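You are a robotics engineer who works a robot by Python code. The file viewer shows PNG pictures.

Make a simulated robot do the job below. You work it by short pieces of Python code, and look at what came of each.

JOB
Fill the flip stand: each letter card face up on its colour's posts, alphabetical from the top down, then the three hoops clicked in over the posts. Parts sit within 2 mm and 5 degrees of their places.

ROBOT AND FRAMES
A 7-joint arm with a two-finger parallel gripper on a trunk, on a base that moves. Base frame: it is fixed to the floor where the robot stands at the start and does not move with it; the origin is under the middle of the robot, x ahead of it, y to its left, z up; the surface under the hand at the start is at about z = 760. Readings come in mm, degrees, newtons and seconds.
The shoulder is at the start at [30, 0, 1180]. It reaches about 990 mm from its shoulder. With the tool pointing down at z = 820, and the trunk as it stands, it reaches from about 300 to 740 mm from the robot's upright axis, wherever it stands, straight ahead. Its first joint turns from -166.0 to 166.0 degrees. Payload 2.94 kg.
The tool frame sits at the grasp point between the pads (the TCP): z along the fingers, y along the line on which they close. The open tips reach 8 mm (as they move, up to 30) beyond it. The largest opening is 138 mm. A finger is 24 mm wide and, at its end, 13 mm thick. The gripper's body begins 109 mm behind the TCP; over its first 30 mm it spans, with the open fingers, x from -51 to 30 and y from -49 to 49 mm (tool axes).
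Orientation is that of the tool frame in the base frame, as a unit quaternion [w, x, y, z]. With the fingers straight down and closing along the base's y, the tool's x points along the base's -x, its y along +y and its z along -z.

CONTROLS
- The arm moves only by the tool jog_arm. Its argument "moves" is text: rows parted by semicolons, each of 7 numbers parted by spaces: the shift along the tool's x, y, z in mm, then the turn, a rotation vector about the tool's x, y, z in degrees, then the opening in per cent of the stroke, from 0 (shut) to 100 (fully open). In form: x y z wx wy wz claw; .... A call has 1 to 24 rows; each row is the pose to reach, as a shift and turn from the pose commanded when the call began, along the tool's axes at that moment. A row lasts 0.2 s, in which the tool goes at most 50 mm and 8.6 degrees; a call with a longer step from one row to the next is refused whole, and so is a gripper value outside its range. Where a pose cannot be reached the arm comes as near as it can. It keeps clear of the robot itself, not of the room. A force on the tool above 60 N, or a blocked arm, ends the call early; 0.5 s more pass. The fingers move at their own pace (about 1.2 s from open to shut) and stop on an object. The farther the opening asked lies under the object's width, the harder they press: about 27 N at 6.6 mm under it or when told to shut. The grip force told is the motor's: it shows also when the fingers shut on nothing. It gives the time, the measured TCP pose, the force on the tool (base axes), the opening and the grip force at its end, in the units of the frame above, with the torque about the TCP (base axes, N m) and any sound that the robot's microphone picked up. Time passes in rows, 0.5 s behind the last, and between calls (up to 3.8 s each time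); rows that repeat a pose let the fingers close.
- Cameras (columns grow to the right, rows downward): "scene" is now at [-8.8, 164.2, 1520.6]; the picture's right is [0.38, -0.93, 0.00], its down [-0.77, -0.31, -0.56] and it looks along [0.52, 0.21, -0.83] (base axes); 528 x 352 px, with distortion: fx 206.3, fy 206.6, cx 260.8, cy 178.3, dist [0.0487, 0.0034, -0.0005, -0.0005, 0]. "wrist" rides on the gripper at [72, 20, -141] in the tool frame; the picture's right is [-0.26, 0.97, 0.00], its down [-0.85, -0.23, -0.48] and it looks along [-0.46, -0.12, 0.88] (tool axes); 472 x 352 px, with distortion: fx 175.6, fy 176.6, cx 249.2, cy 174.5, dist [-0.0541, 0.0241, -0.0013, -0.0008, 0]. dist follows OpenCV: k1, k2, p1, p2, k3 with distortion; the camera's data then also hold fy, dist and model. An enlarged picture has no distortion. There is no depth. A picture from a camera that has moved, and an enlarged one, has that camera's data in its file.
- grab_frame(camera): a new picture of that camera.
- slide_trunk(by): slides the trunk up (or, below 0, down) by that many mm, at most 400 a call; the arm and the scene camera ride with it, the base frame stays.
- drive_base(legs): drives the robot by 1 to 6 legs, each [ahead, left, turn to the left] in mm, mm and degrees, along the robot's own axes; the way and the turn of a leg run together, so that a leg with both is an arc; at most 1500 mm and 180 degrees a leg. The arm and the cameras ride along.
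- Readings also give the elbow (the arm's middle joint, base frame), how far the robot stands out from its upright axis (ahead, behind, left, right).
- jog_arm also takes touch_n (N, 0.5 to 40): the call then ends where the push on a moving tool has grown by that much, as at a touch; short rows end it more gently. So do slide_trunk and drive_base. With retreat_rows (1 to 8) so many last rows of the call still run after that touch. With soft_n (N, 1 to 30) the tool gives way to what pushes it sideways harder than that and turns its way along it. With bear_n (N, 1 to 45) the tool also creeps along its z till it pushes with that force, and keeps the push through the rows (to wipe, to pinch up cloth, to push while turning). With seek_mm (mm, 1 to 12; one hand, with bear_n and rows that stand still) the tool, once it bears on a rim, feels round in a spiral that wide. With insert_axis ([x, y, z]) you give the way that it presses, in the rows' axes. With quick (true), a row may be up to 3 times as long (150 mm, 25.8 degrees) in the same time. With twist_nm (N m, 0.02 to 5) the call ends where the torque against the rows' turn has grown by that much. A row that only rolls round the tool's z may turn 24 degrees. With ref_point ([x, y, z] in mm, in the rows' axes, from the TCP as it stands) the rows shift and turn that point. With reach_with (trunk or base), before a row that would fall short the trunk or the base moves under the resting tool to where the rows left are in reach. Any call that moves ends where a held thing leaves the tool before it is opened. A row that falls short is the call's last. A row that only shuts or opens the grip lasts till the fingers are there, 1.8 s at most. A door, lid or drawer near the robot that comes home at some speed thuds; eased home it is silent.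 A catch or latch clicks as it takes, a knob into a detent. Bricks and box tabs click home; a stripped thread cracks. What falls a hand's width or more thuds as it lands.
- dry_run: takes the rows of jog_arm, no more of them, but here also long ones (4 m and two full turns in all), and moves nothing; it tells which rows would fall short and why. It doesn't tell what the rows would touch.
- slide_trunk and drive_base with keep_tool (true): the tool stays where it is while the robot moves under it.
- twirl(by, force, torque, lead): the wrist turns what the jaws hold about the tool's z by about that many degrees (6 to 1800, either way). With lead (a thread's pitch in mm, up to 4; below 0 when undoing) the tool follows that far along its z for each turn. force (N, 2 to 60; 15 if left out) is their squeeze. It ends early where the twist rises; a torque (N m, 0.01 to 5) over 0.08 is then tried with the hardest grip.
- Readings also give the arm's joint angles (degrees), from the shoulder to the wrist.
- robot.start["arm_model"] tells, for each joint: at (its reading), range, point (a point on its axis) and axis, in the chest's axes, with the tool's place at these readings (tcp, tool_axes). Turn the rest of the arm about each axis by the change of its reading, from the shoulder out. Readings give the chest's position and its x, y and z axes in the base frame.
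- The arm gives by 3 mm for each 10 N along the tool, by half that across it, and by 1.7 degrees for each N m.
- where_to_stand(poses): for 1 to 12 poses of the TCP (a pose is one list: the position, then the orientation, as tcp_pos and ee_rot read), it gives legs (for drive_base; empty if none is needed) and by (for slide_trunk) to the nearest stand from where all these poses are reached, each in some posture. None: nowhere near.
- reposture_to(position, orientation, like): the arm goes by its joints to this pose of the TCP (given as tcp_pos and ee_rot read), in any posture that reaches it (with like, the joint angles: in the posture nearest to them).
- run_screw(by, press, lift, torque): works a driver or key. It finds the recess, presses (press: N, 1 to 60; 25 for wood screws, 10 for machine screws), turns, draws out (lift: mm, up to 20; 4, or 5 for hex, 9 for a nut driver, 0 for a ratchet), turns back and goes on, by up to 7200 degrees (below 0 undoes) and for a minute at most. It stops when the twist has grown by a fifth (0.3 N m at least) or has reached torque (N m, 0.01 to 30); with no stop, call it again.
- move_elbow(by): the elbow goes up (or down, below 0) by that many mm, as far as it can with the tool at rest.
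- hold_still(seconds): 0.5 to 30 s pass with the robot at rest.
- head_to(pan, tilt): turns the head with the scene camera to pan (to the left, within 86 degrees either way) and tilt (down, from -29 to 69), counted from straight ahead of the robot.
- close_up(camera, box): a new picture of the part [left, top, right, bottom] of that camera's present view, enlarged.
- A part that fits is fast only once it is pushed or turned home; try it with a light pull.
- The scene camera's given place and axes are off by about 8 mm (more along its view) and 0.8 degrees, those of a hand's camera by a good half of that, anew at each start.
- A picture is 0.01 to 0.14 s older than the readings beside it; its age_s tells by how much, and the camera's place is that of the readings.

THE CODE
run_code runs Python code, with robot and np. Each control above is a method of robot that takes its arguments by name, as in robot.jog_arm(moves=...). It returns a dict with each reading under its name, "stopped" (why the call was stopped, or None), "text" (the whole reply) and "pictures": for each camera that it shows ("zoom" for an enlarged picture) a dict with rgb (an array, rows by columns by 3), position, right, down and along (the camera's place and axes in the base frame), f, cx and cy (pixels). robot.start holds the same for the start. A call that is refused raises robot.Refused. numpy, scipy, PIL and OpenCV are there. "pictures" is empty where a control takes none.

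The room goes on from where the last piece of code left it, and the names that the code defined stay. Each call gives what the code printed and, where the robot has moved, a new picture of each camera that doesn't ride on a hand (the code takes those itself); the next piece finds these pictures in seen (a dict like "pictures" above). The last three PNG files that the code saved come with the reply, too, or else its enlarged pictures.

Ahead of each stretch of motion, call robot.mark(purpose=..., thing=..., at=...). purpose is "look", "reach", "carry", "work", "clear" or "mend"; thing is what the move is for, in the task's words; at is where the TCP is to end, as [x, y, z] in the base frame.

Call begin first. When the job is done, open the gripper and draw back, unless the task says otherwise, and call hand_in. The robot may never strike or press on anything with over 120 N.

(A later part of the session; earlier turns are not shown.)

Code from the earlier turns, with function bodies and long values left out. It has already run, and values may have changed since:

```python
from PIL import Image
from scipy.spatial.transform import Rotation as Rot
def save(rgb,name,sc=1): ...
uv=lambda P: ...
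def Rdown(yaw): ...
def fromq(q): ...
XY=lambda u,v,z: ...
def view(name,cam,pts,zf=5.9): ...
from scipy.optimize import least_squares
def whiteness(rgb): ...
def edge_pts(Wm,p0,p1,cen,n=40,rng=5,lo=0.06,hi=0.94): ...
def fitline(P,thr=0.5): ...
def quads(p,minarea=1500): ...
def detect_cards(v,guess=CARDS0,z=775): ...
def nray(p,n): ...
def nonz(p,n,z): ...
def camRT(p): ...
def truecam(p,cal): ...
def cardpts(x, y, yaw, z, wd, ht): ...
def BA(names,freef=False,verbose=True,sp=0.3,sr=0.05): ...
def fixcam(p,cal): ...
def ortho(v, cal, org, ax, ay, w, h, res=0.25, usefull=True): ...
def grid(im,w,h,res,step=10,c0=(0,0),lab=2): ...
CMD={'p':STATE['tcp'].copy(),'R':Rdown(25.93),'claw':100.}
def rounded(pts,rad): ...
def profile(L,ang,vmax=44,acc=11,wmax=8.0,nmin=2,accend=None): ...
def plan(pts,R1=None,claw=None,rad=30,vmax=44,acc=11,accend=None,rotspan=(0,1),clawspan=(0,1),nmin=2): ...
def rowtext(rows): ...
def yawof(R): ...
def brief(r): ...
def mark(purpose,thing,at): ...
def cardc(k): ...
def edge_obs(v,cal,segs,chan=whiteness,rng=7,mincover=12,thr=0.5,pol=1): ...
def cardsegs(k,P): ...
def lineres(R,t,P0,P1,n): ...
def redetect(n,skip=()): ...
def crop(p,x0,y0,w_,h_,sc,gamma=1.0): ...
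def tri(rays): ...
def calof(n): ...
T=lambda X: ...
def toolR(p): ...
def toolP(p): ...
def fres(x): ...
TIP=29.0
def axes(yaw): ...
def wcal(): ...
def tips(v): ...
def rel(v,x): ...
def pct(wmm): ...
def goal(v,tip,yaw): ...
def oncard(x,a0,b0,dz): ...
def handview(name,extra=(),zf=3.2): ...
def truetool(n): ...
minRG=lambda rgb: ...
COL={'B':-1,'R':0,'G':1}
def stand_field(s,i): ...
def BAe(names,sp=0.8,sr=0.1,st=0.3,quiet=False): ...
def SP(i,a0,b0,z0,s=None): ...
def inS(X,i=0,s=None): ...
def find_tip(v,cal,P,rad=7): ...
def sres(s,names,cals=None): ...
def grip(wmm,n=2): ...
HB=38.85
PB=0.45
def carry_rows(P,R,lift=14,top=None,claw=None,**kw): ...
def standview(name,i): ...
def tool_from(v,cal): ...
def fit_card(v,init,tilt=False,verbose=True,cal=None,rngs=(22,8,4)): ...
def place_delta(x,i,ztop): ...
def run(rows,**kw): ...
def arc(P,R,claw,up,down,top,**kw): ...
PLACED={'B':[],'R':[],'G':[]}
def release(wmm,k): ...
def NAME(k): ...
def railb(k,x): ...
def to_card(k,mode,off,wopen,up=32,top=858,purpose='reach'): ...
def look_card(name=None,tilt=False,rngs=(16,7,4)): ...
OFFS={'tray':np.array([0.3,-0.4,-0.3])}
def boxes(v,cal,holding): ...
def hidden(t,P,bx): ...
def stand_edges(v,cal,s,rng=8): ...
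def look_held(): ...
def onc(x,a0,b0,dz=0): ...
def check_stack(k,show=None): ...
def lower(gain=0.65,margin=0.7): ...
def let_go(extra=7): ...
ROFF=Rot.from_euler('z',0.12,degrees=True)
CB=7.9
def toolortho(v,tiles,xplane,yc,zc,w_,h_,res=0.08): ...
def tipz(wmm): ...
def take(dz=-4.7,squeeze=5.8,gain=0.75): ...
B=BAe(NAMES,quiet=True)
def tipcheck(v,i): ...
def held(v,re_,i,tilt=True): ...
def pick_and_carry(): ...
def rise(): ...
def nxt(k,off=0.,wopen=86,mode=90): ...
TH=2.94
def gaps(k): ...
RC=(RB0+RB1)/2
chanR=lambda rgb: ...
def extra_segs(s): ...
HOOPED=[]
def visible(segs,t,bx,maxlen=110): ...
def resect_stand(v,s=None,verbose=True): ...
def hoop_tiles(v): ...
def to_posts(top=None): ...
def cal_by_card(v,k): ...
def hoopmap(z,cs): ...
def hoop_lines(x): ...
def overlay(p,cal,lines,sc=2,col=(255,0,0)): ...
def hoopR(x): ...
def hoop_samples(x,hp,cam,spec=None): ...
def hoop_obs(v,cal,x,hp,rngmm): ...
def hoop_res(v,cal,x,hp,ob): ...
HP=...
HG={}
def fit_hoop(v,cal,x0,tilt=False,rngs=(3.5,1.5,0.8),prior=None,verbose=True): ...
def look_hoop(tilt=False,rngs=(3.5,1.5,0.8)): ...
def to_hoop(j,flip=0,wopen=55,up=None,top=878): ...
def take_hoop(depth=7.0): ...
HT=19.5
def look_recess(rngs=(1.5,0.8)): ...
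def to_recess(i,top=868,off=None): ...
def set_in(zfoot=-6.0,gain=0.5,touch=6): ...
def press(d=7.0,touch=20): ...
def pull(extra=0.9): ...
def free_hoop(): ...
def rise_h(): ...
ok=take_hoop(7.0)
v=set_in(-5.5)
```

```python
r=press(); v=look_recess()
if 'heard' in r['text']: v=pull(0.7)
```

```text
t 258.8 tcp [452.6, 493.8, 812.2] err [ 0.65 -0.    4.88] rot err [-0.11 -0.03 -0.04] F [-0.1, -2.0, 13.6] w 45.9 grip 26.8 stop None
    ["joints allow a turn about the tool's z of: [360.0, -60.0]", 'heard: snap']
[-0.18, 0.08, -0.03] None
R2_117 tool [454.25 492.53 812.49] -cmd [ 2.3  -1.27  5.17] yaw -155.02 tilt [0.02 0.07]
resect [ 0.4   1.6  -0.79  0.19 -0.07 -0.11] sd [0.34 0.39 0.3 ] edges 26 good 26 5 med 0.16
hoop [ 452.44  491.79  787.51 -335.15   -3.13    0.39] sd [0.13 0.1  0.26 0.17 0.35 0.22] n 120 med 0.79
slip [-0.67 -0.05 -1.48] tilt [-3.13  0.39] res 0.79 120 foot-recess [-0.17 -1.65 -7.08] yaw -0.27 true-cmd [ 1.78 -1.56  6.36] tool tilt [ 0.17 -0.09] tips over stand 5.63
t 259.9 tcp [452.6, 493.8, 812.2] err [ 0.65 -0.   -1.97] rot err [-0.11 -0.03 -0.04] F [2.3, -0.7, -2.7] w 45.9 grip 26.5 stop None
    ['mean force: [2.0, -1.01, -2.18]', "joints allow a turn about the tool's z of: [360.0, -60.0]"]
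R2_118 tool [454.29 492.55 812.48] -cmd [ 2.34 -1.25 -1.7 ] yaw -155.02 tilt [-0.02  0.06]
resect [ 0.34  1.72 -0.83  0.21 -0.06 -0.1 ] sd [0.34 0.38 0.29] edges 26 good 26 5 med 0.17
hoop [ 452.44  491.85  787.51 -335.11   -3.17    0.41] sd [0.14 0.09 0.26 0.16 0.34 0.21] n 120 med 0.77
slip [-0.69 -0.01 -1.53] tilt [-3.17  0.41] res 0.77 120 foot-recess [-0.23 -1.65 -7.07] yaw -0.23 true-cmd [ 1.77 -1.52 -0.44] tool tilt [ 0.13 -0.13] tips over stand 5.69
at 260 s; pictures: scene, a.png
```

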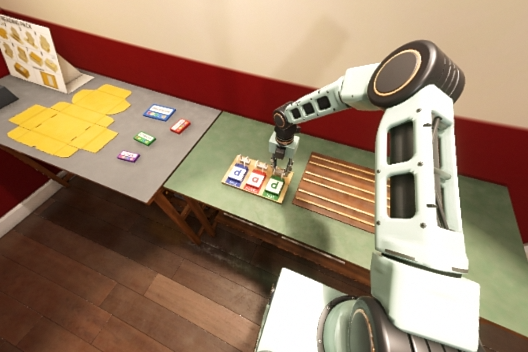

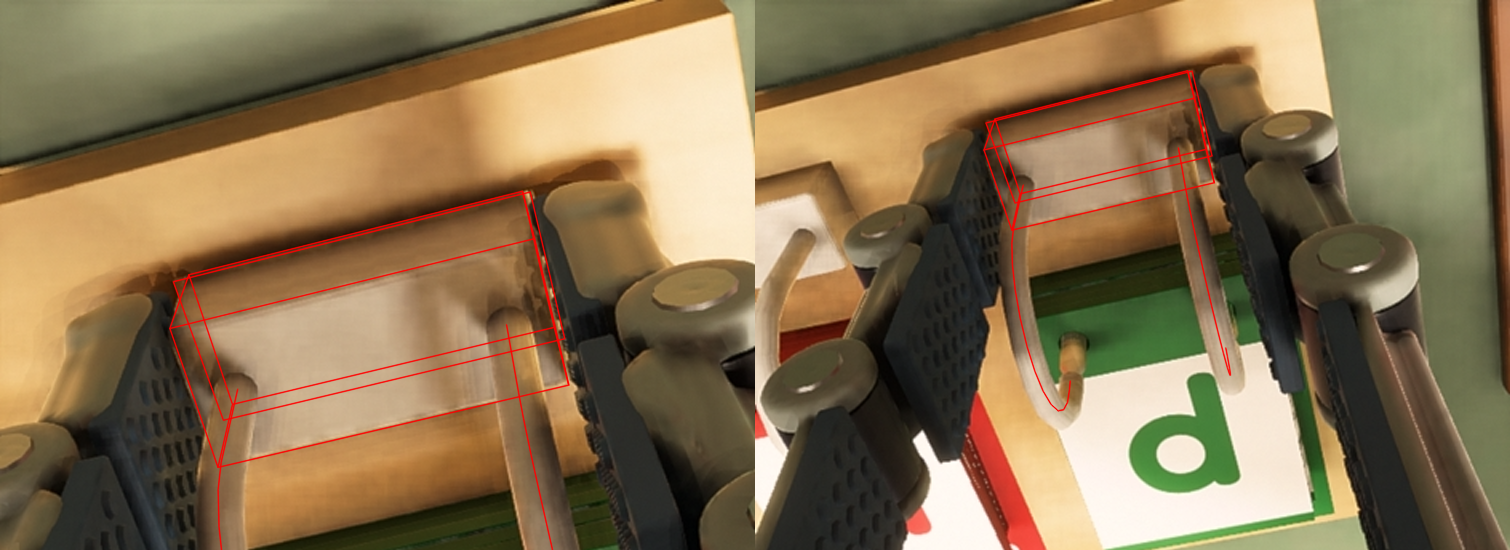

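```python
P=XY(-170,560,970); mark('clear','hoop',P)
r=run([(CMD['p'],CMD['R'],pct(55))]); HOOPED.append(1)
p0=CMD['p']; rows=plan([p0+[0,0,110],P],claw=100,rad=[(50,60)],acc=8,clawspan=(0.55,1.0))
print(np.array([np.r_[uv(q[0]),q[2]] for q in rows]).round(0))
r=run(rows)
vf=view('sF','scene',[SP(-1,-10,-10,15),SP(0,0,-10,15),SP(1,10,-10,15)])
wf=handview('wF',[(SP(j,0,b_,15),4.5) for j in (-1,0,1) for b_ in (20,-45)])
save(vf['tiles'][1]['rgb'],'a.png',2.5); save(wf['full']['rgb'],'b.png',2)
```

```text
t 260.7 tcp [452.8, 492.8, 812.9] err [ 0.85 -1.   -1.27] rot err [-0.11 -0.03 -0.04] F [-0.3, 0.0, -0.3] w 54.9 grip 0.0 stop None
    ['mean force: [0.82, -0.41, -0.86]', "joints allow a turn about the tool's z of: [360.0, -60.0]"]
[[-248.  622.  818.   40.]
 [-248.  622.  829.   40.]
 [-248.  622.  846.   40.]
 [-248.  622.  870.   40.]
 [-245.  619.  900.   40.]
 [-229.  607.  930.   40.]
 [-210.  591.  947.   51.]
 [-193.  578.  957.   64.]
 [-180.  568.  964.   76.]
 [-173.  562.  968.   88.]
 [-170.  560.  970.  100.]]
t 263.2 tcp [430.2, 396.1, 971.3] err [-0.27 -0.38  1.3 ] rot err [ 0.09  0.14 -0.15] F [-0.8, 0.4, 0.6] w 137.3 grip 0.1 stop None
    ["joints allow a turn about the tool's z of: [360.0, -70.0]"]
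wF tool [431.05 396.43 970.37] -cmd [ 0.58 -0.04  0.37] yaw -155.02 tilt [0.1  0.07]
at 263 s; pictures: scene, a.png, b.png
```

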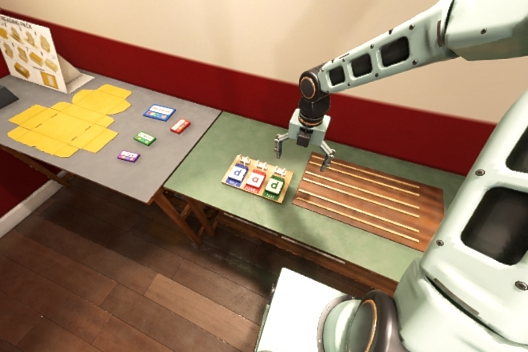

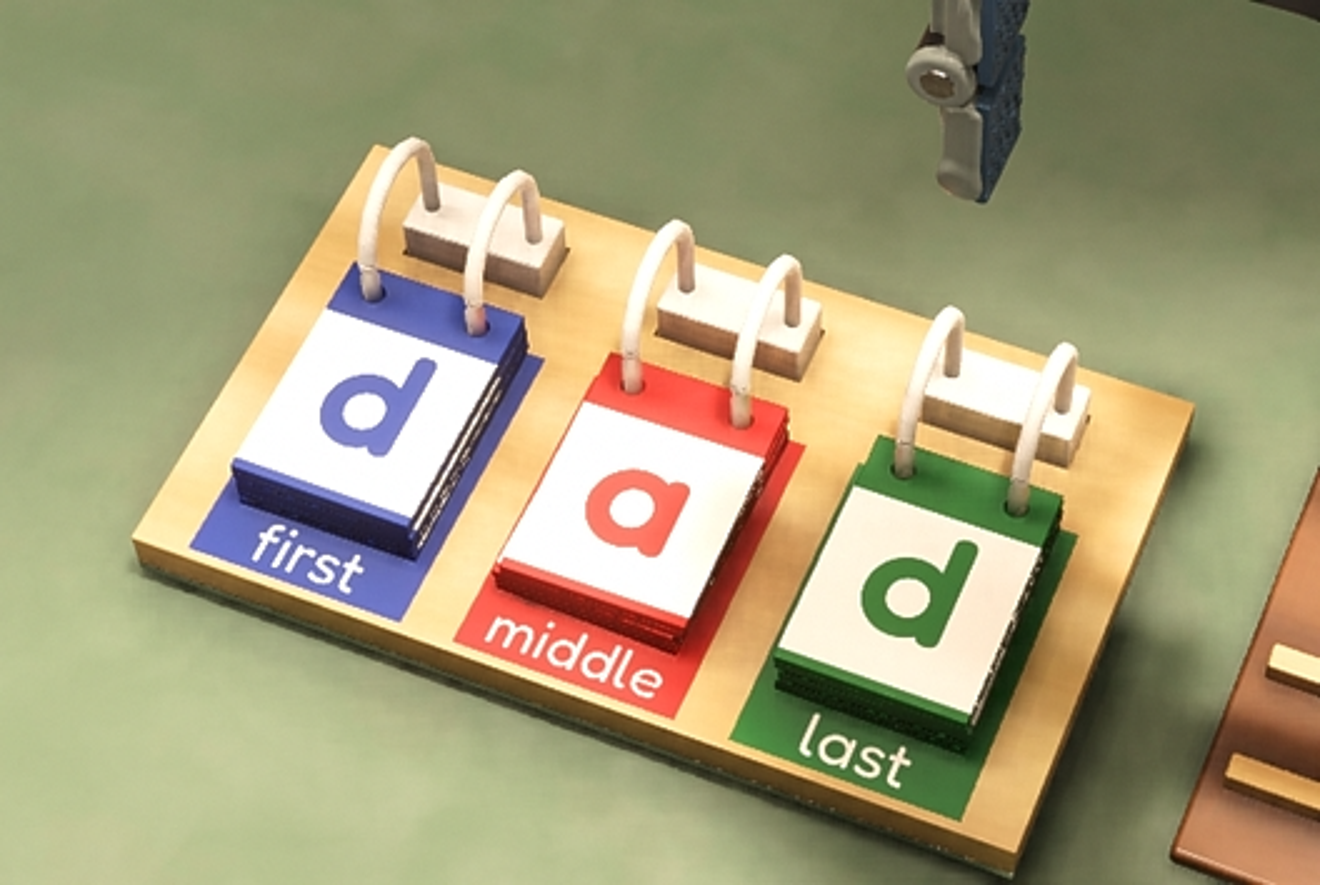

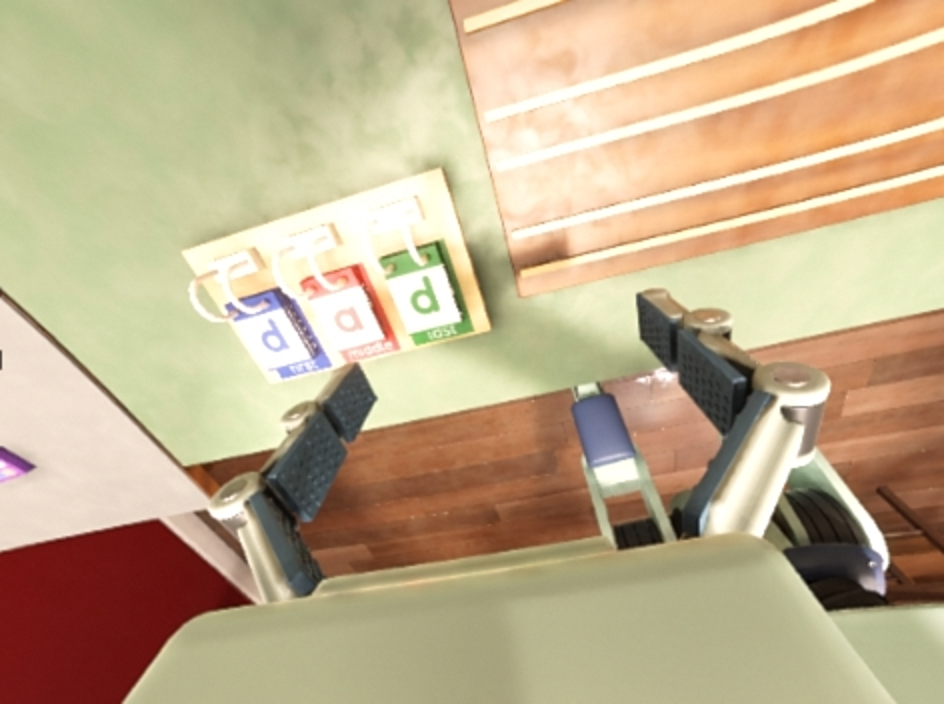

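```python
def hb(x): return [(onc(x,0,0,-7),hoopR(x),np.array([24.5,11.5,8]))]+[(onc(x,s,-20,22),hoopR(x),np.array([4.5,24,22])) for s in (-17,17)]
nom={i:np.r_[SP(i,0,RC,13.4),B['stand'][3],0,0] for i in (-1,0,1)}
for vv in (vf,wf):
    vv['xboxes']=sum([hb(x_) for x_ in nom.values()],[]); vv['cal']=resect_stand(vv)
hp=HP.copy(); hp[2]=13.2
for i in (-1,0,1):
    x=nom[i].copy()
    for rng in (1.8,1.0,0.7):
        obs=[hoop_obs(vv,vv['cal'],x,hp,rng) for vv in (vf,wf)]
        so=least_squares(lambda y:np.concatenate([hoop_res(vv,vv['cal'],y,hp,ob) for vv,ob in zip((vf,wf),obs)]),x,loss='cauchy',f_scale=1.5); x=so.x
    print('hoop',i,(inS(x[:3],i)-[0,RC,13.4]).round(2),'yaw',round(x[3]-B['stand'][3],2),'tilt',x[4:].round(2),np.median(abs(so.fun)).round(2))
for c,i in COL.items():
    n=len(PLACED[c]); x=fit_card(wf,np.r_[SP(i,0,PB-HB,TH*n),B['stand'][3]],tilt=True,cal=wf['cal'],rngs=(5,3),verbose=False)
    print(c,'top-down',[k[1] for k in PLACED[c][::-1]],(inS(oncard(x,0,CB,0),i)-[0,PB-HB+CB,TH*n]).round(2),round(x[3]-B['stand'][3],2),x[4:].round(2))
save(np.hstack([t['rgb'][:350,:470] for t in wf['tiles'][1::2]]),'a.png')
```

```text
resect [ 0.2   0.27 -0.44  0.01 -0.02  0.01] sd [1.   1.03 0.52] edges 50 good 50 12 med 0.12
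resect [ 1.83  0.36  0.15  0.02 -0.14 -0.09] sd [0.26 0.45 0.2 ] edges 43 good 43 9 med 0.36
hoop -1 [0.08 0.04 0.39] yaw 0.27 tilt [-0.02 -0.28] 0.85
hoop 0 [ 0.28 -0.02  0.31] yaw -0.24 tilt [ 0.  -0.5] 0.97
hoop 1 [0.23 0.01 0.  ] yaw -0.17 tilt [-0.02 -0.21] 0.94
B top-down ['d', 'f', 'h', 'm', 'r', 't'] [0.63 0.34 0.81] 0.0 [0.19 0.09]
R top-down ['a', 'e', 'i', 'o', 'u'] [0.54 0.08 0.52] 0.63 [0.29 0.15]
G top-down ['d', 'g', 'n', 'p', 't', 'x'] [-0.25 -0.73 -0.41] -0.24 [0.11 0.08]
at 263 s; pictures: a.png
```

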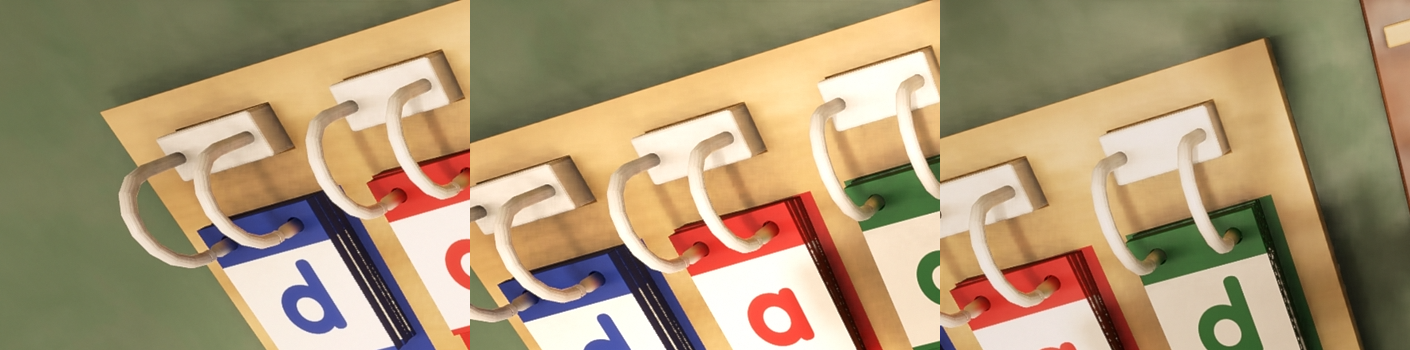

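Request:
hand_in()

```text
Handed in.
```

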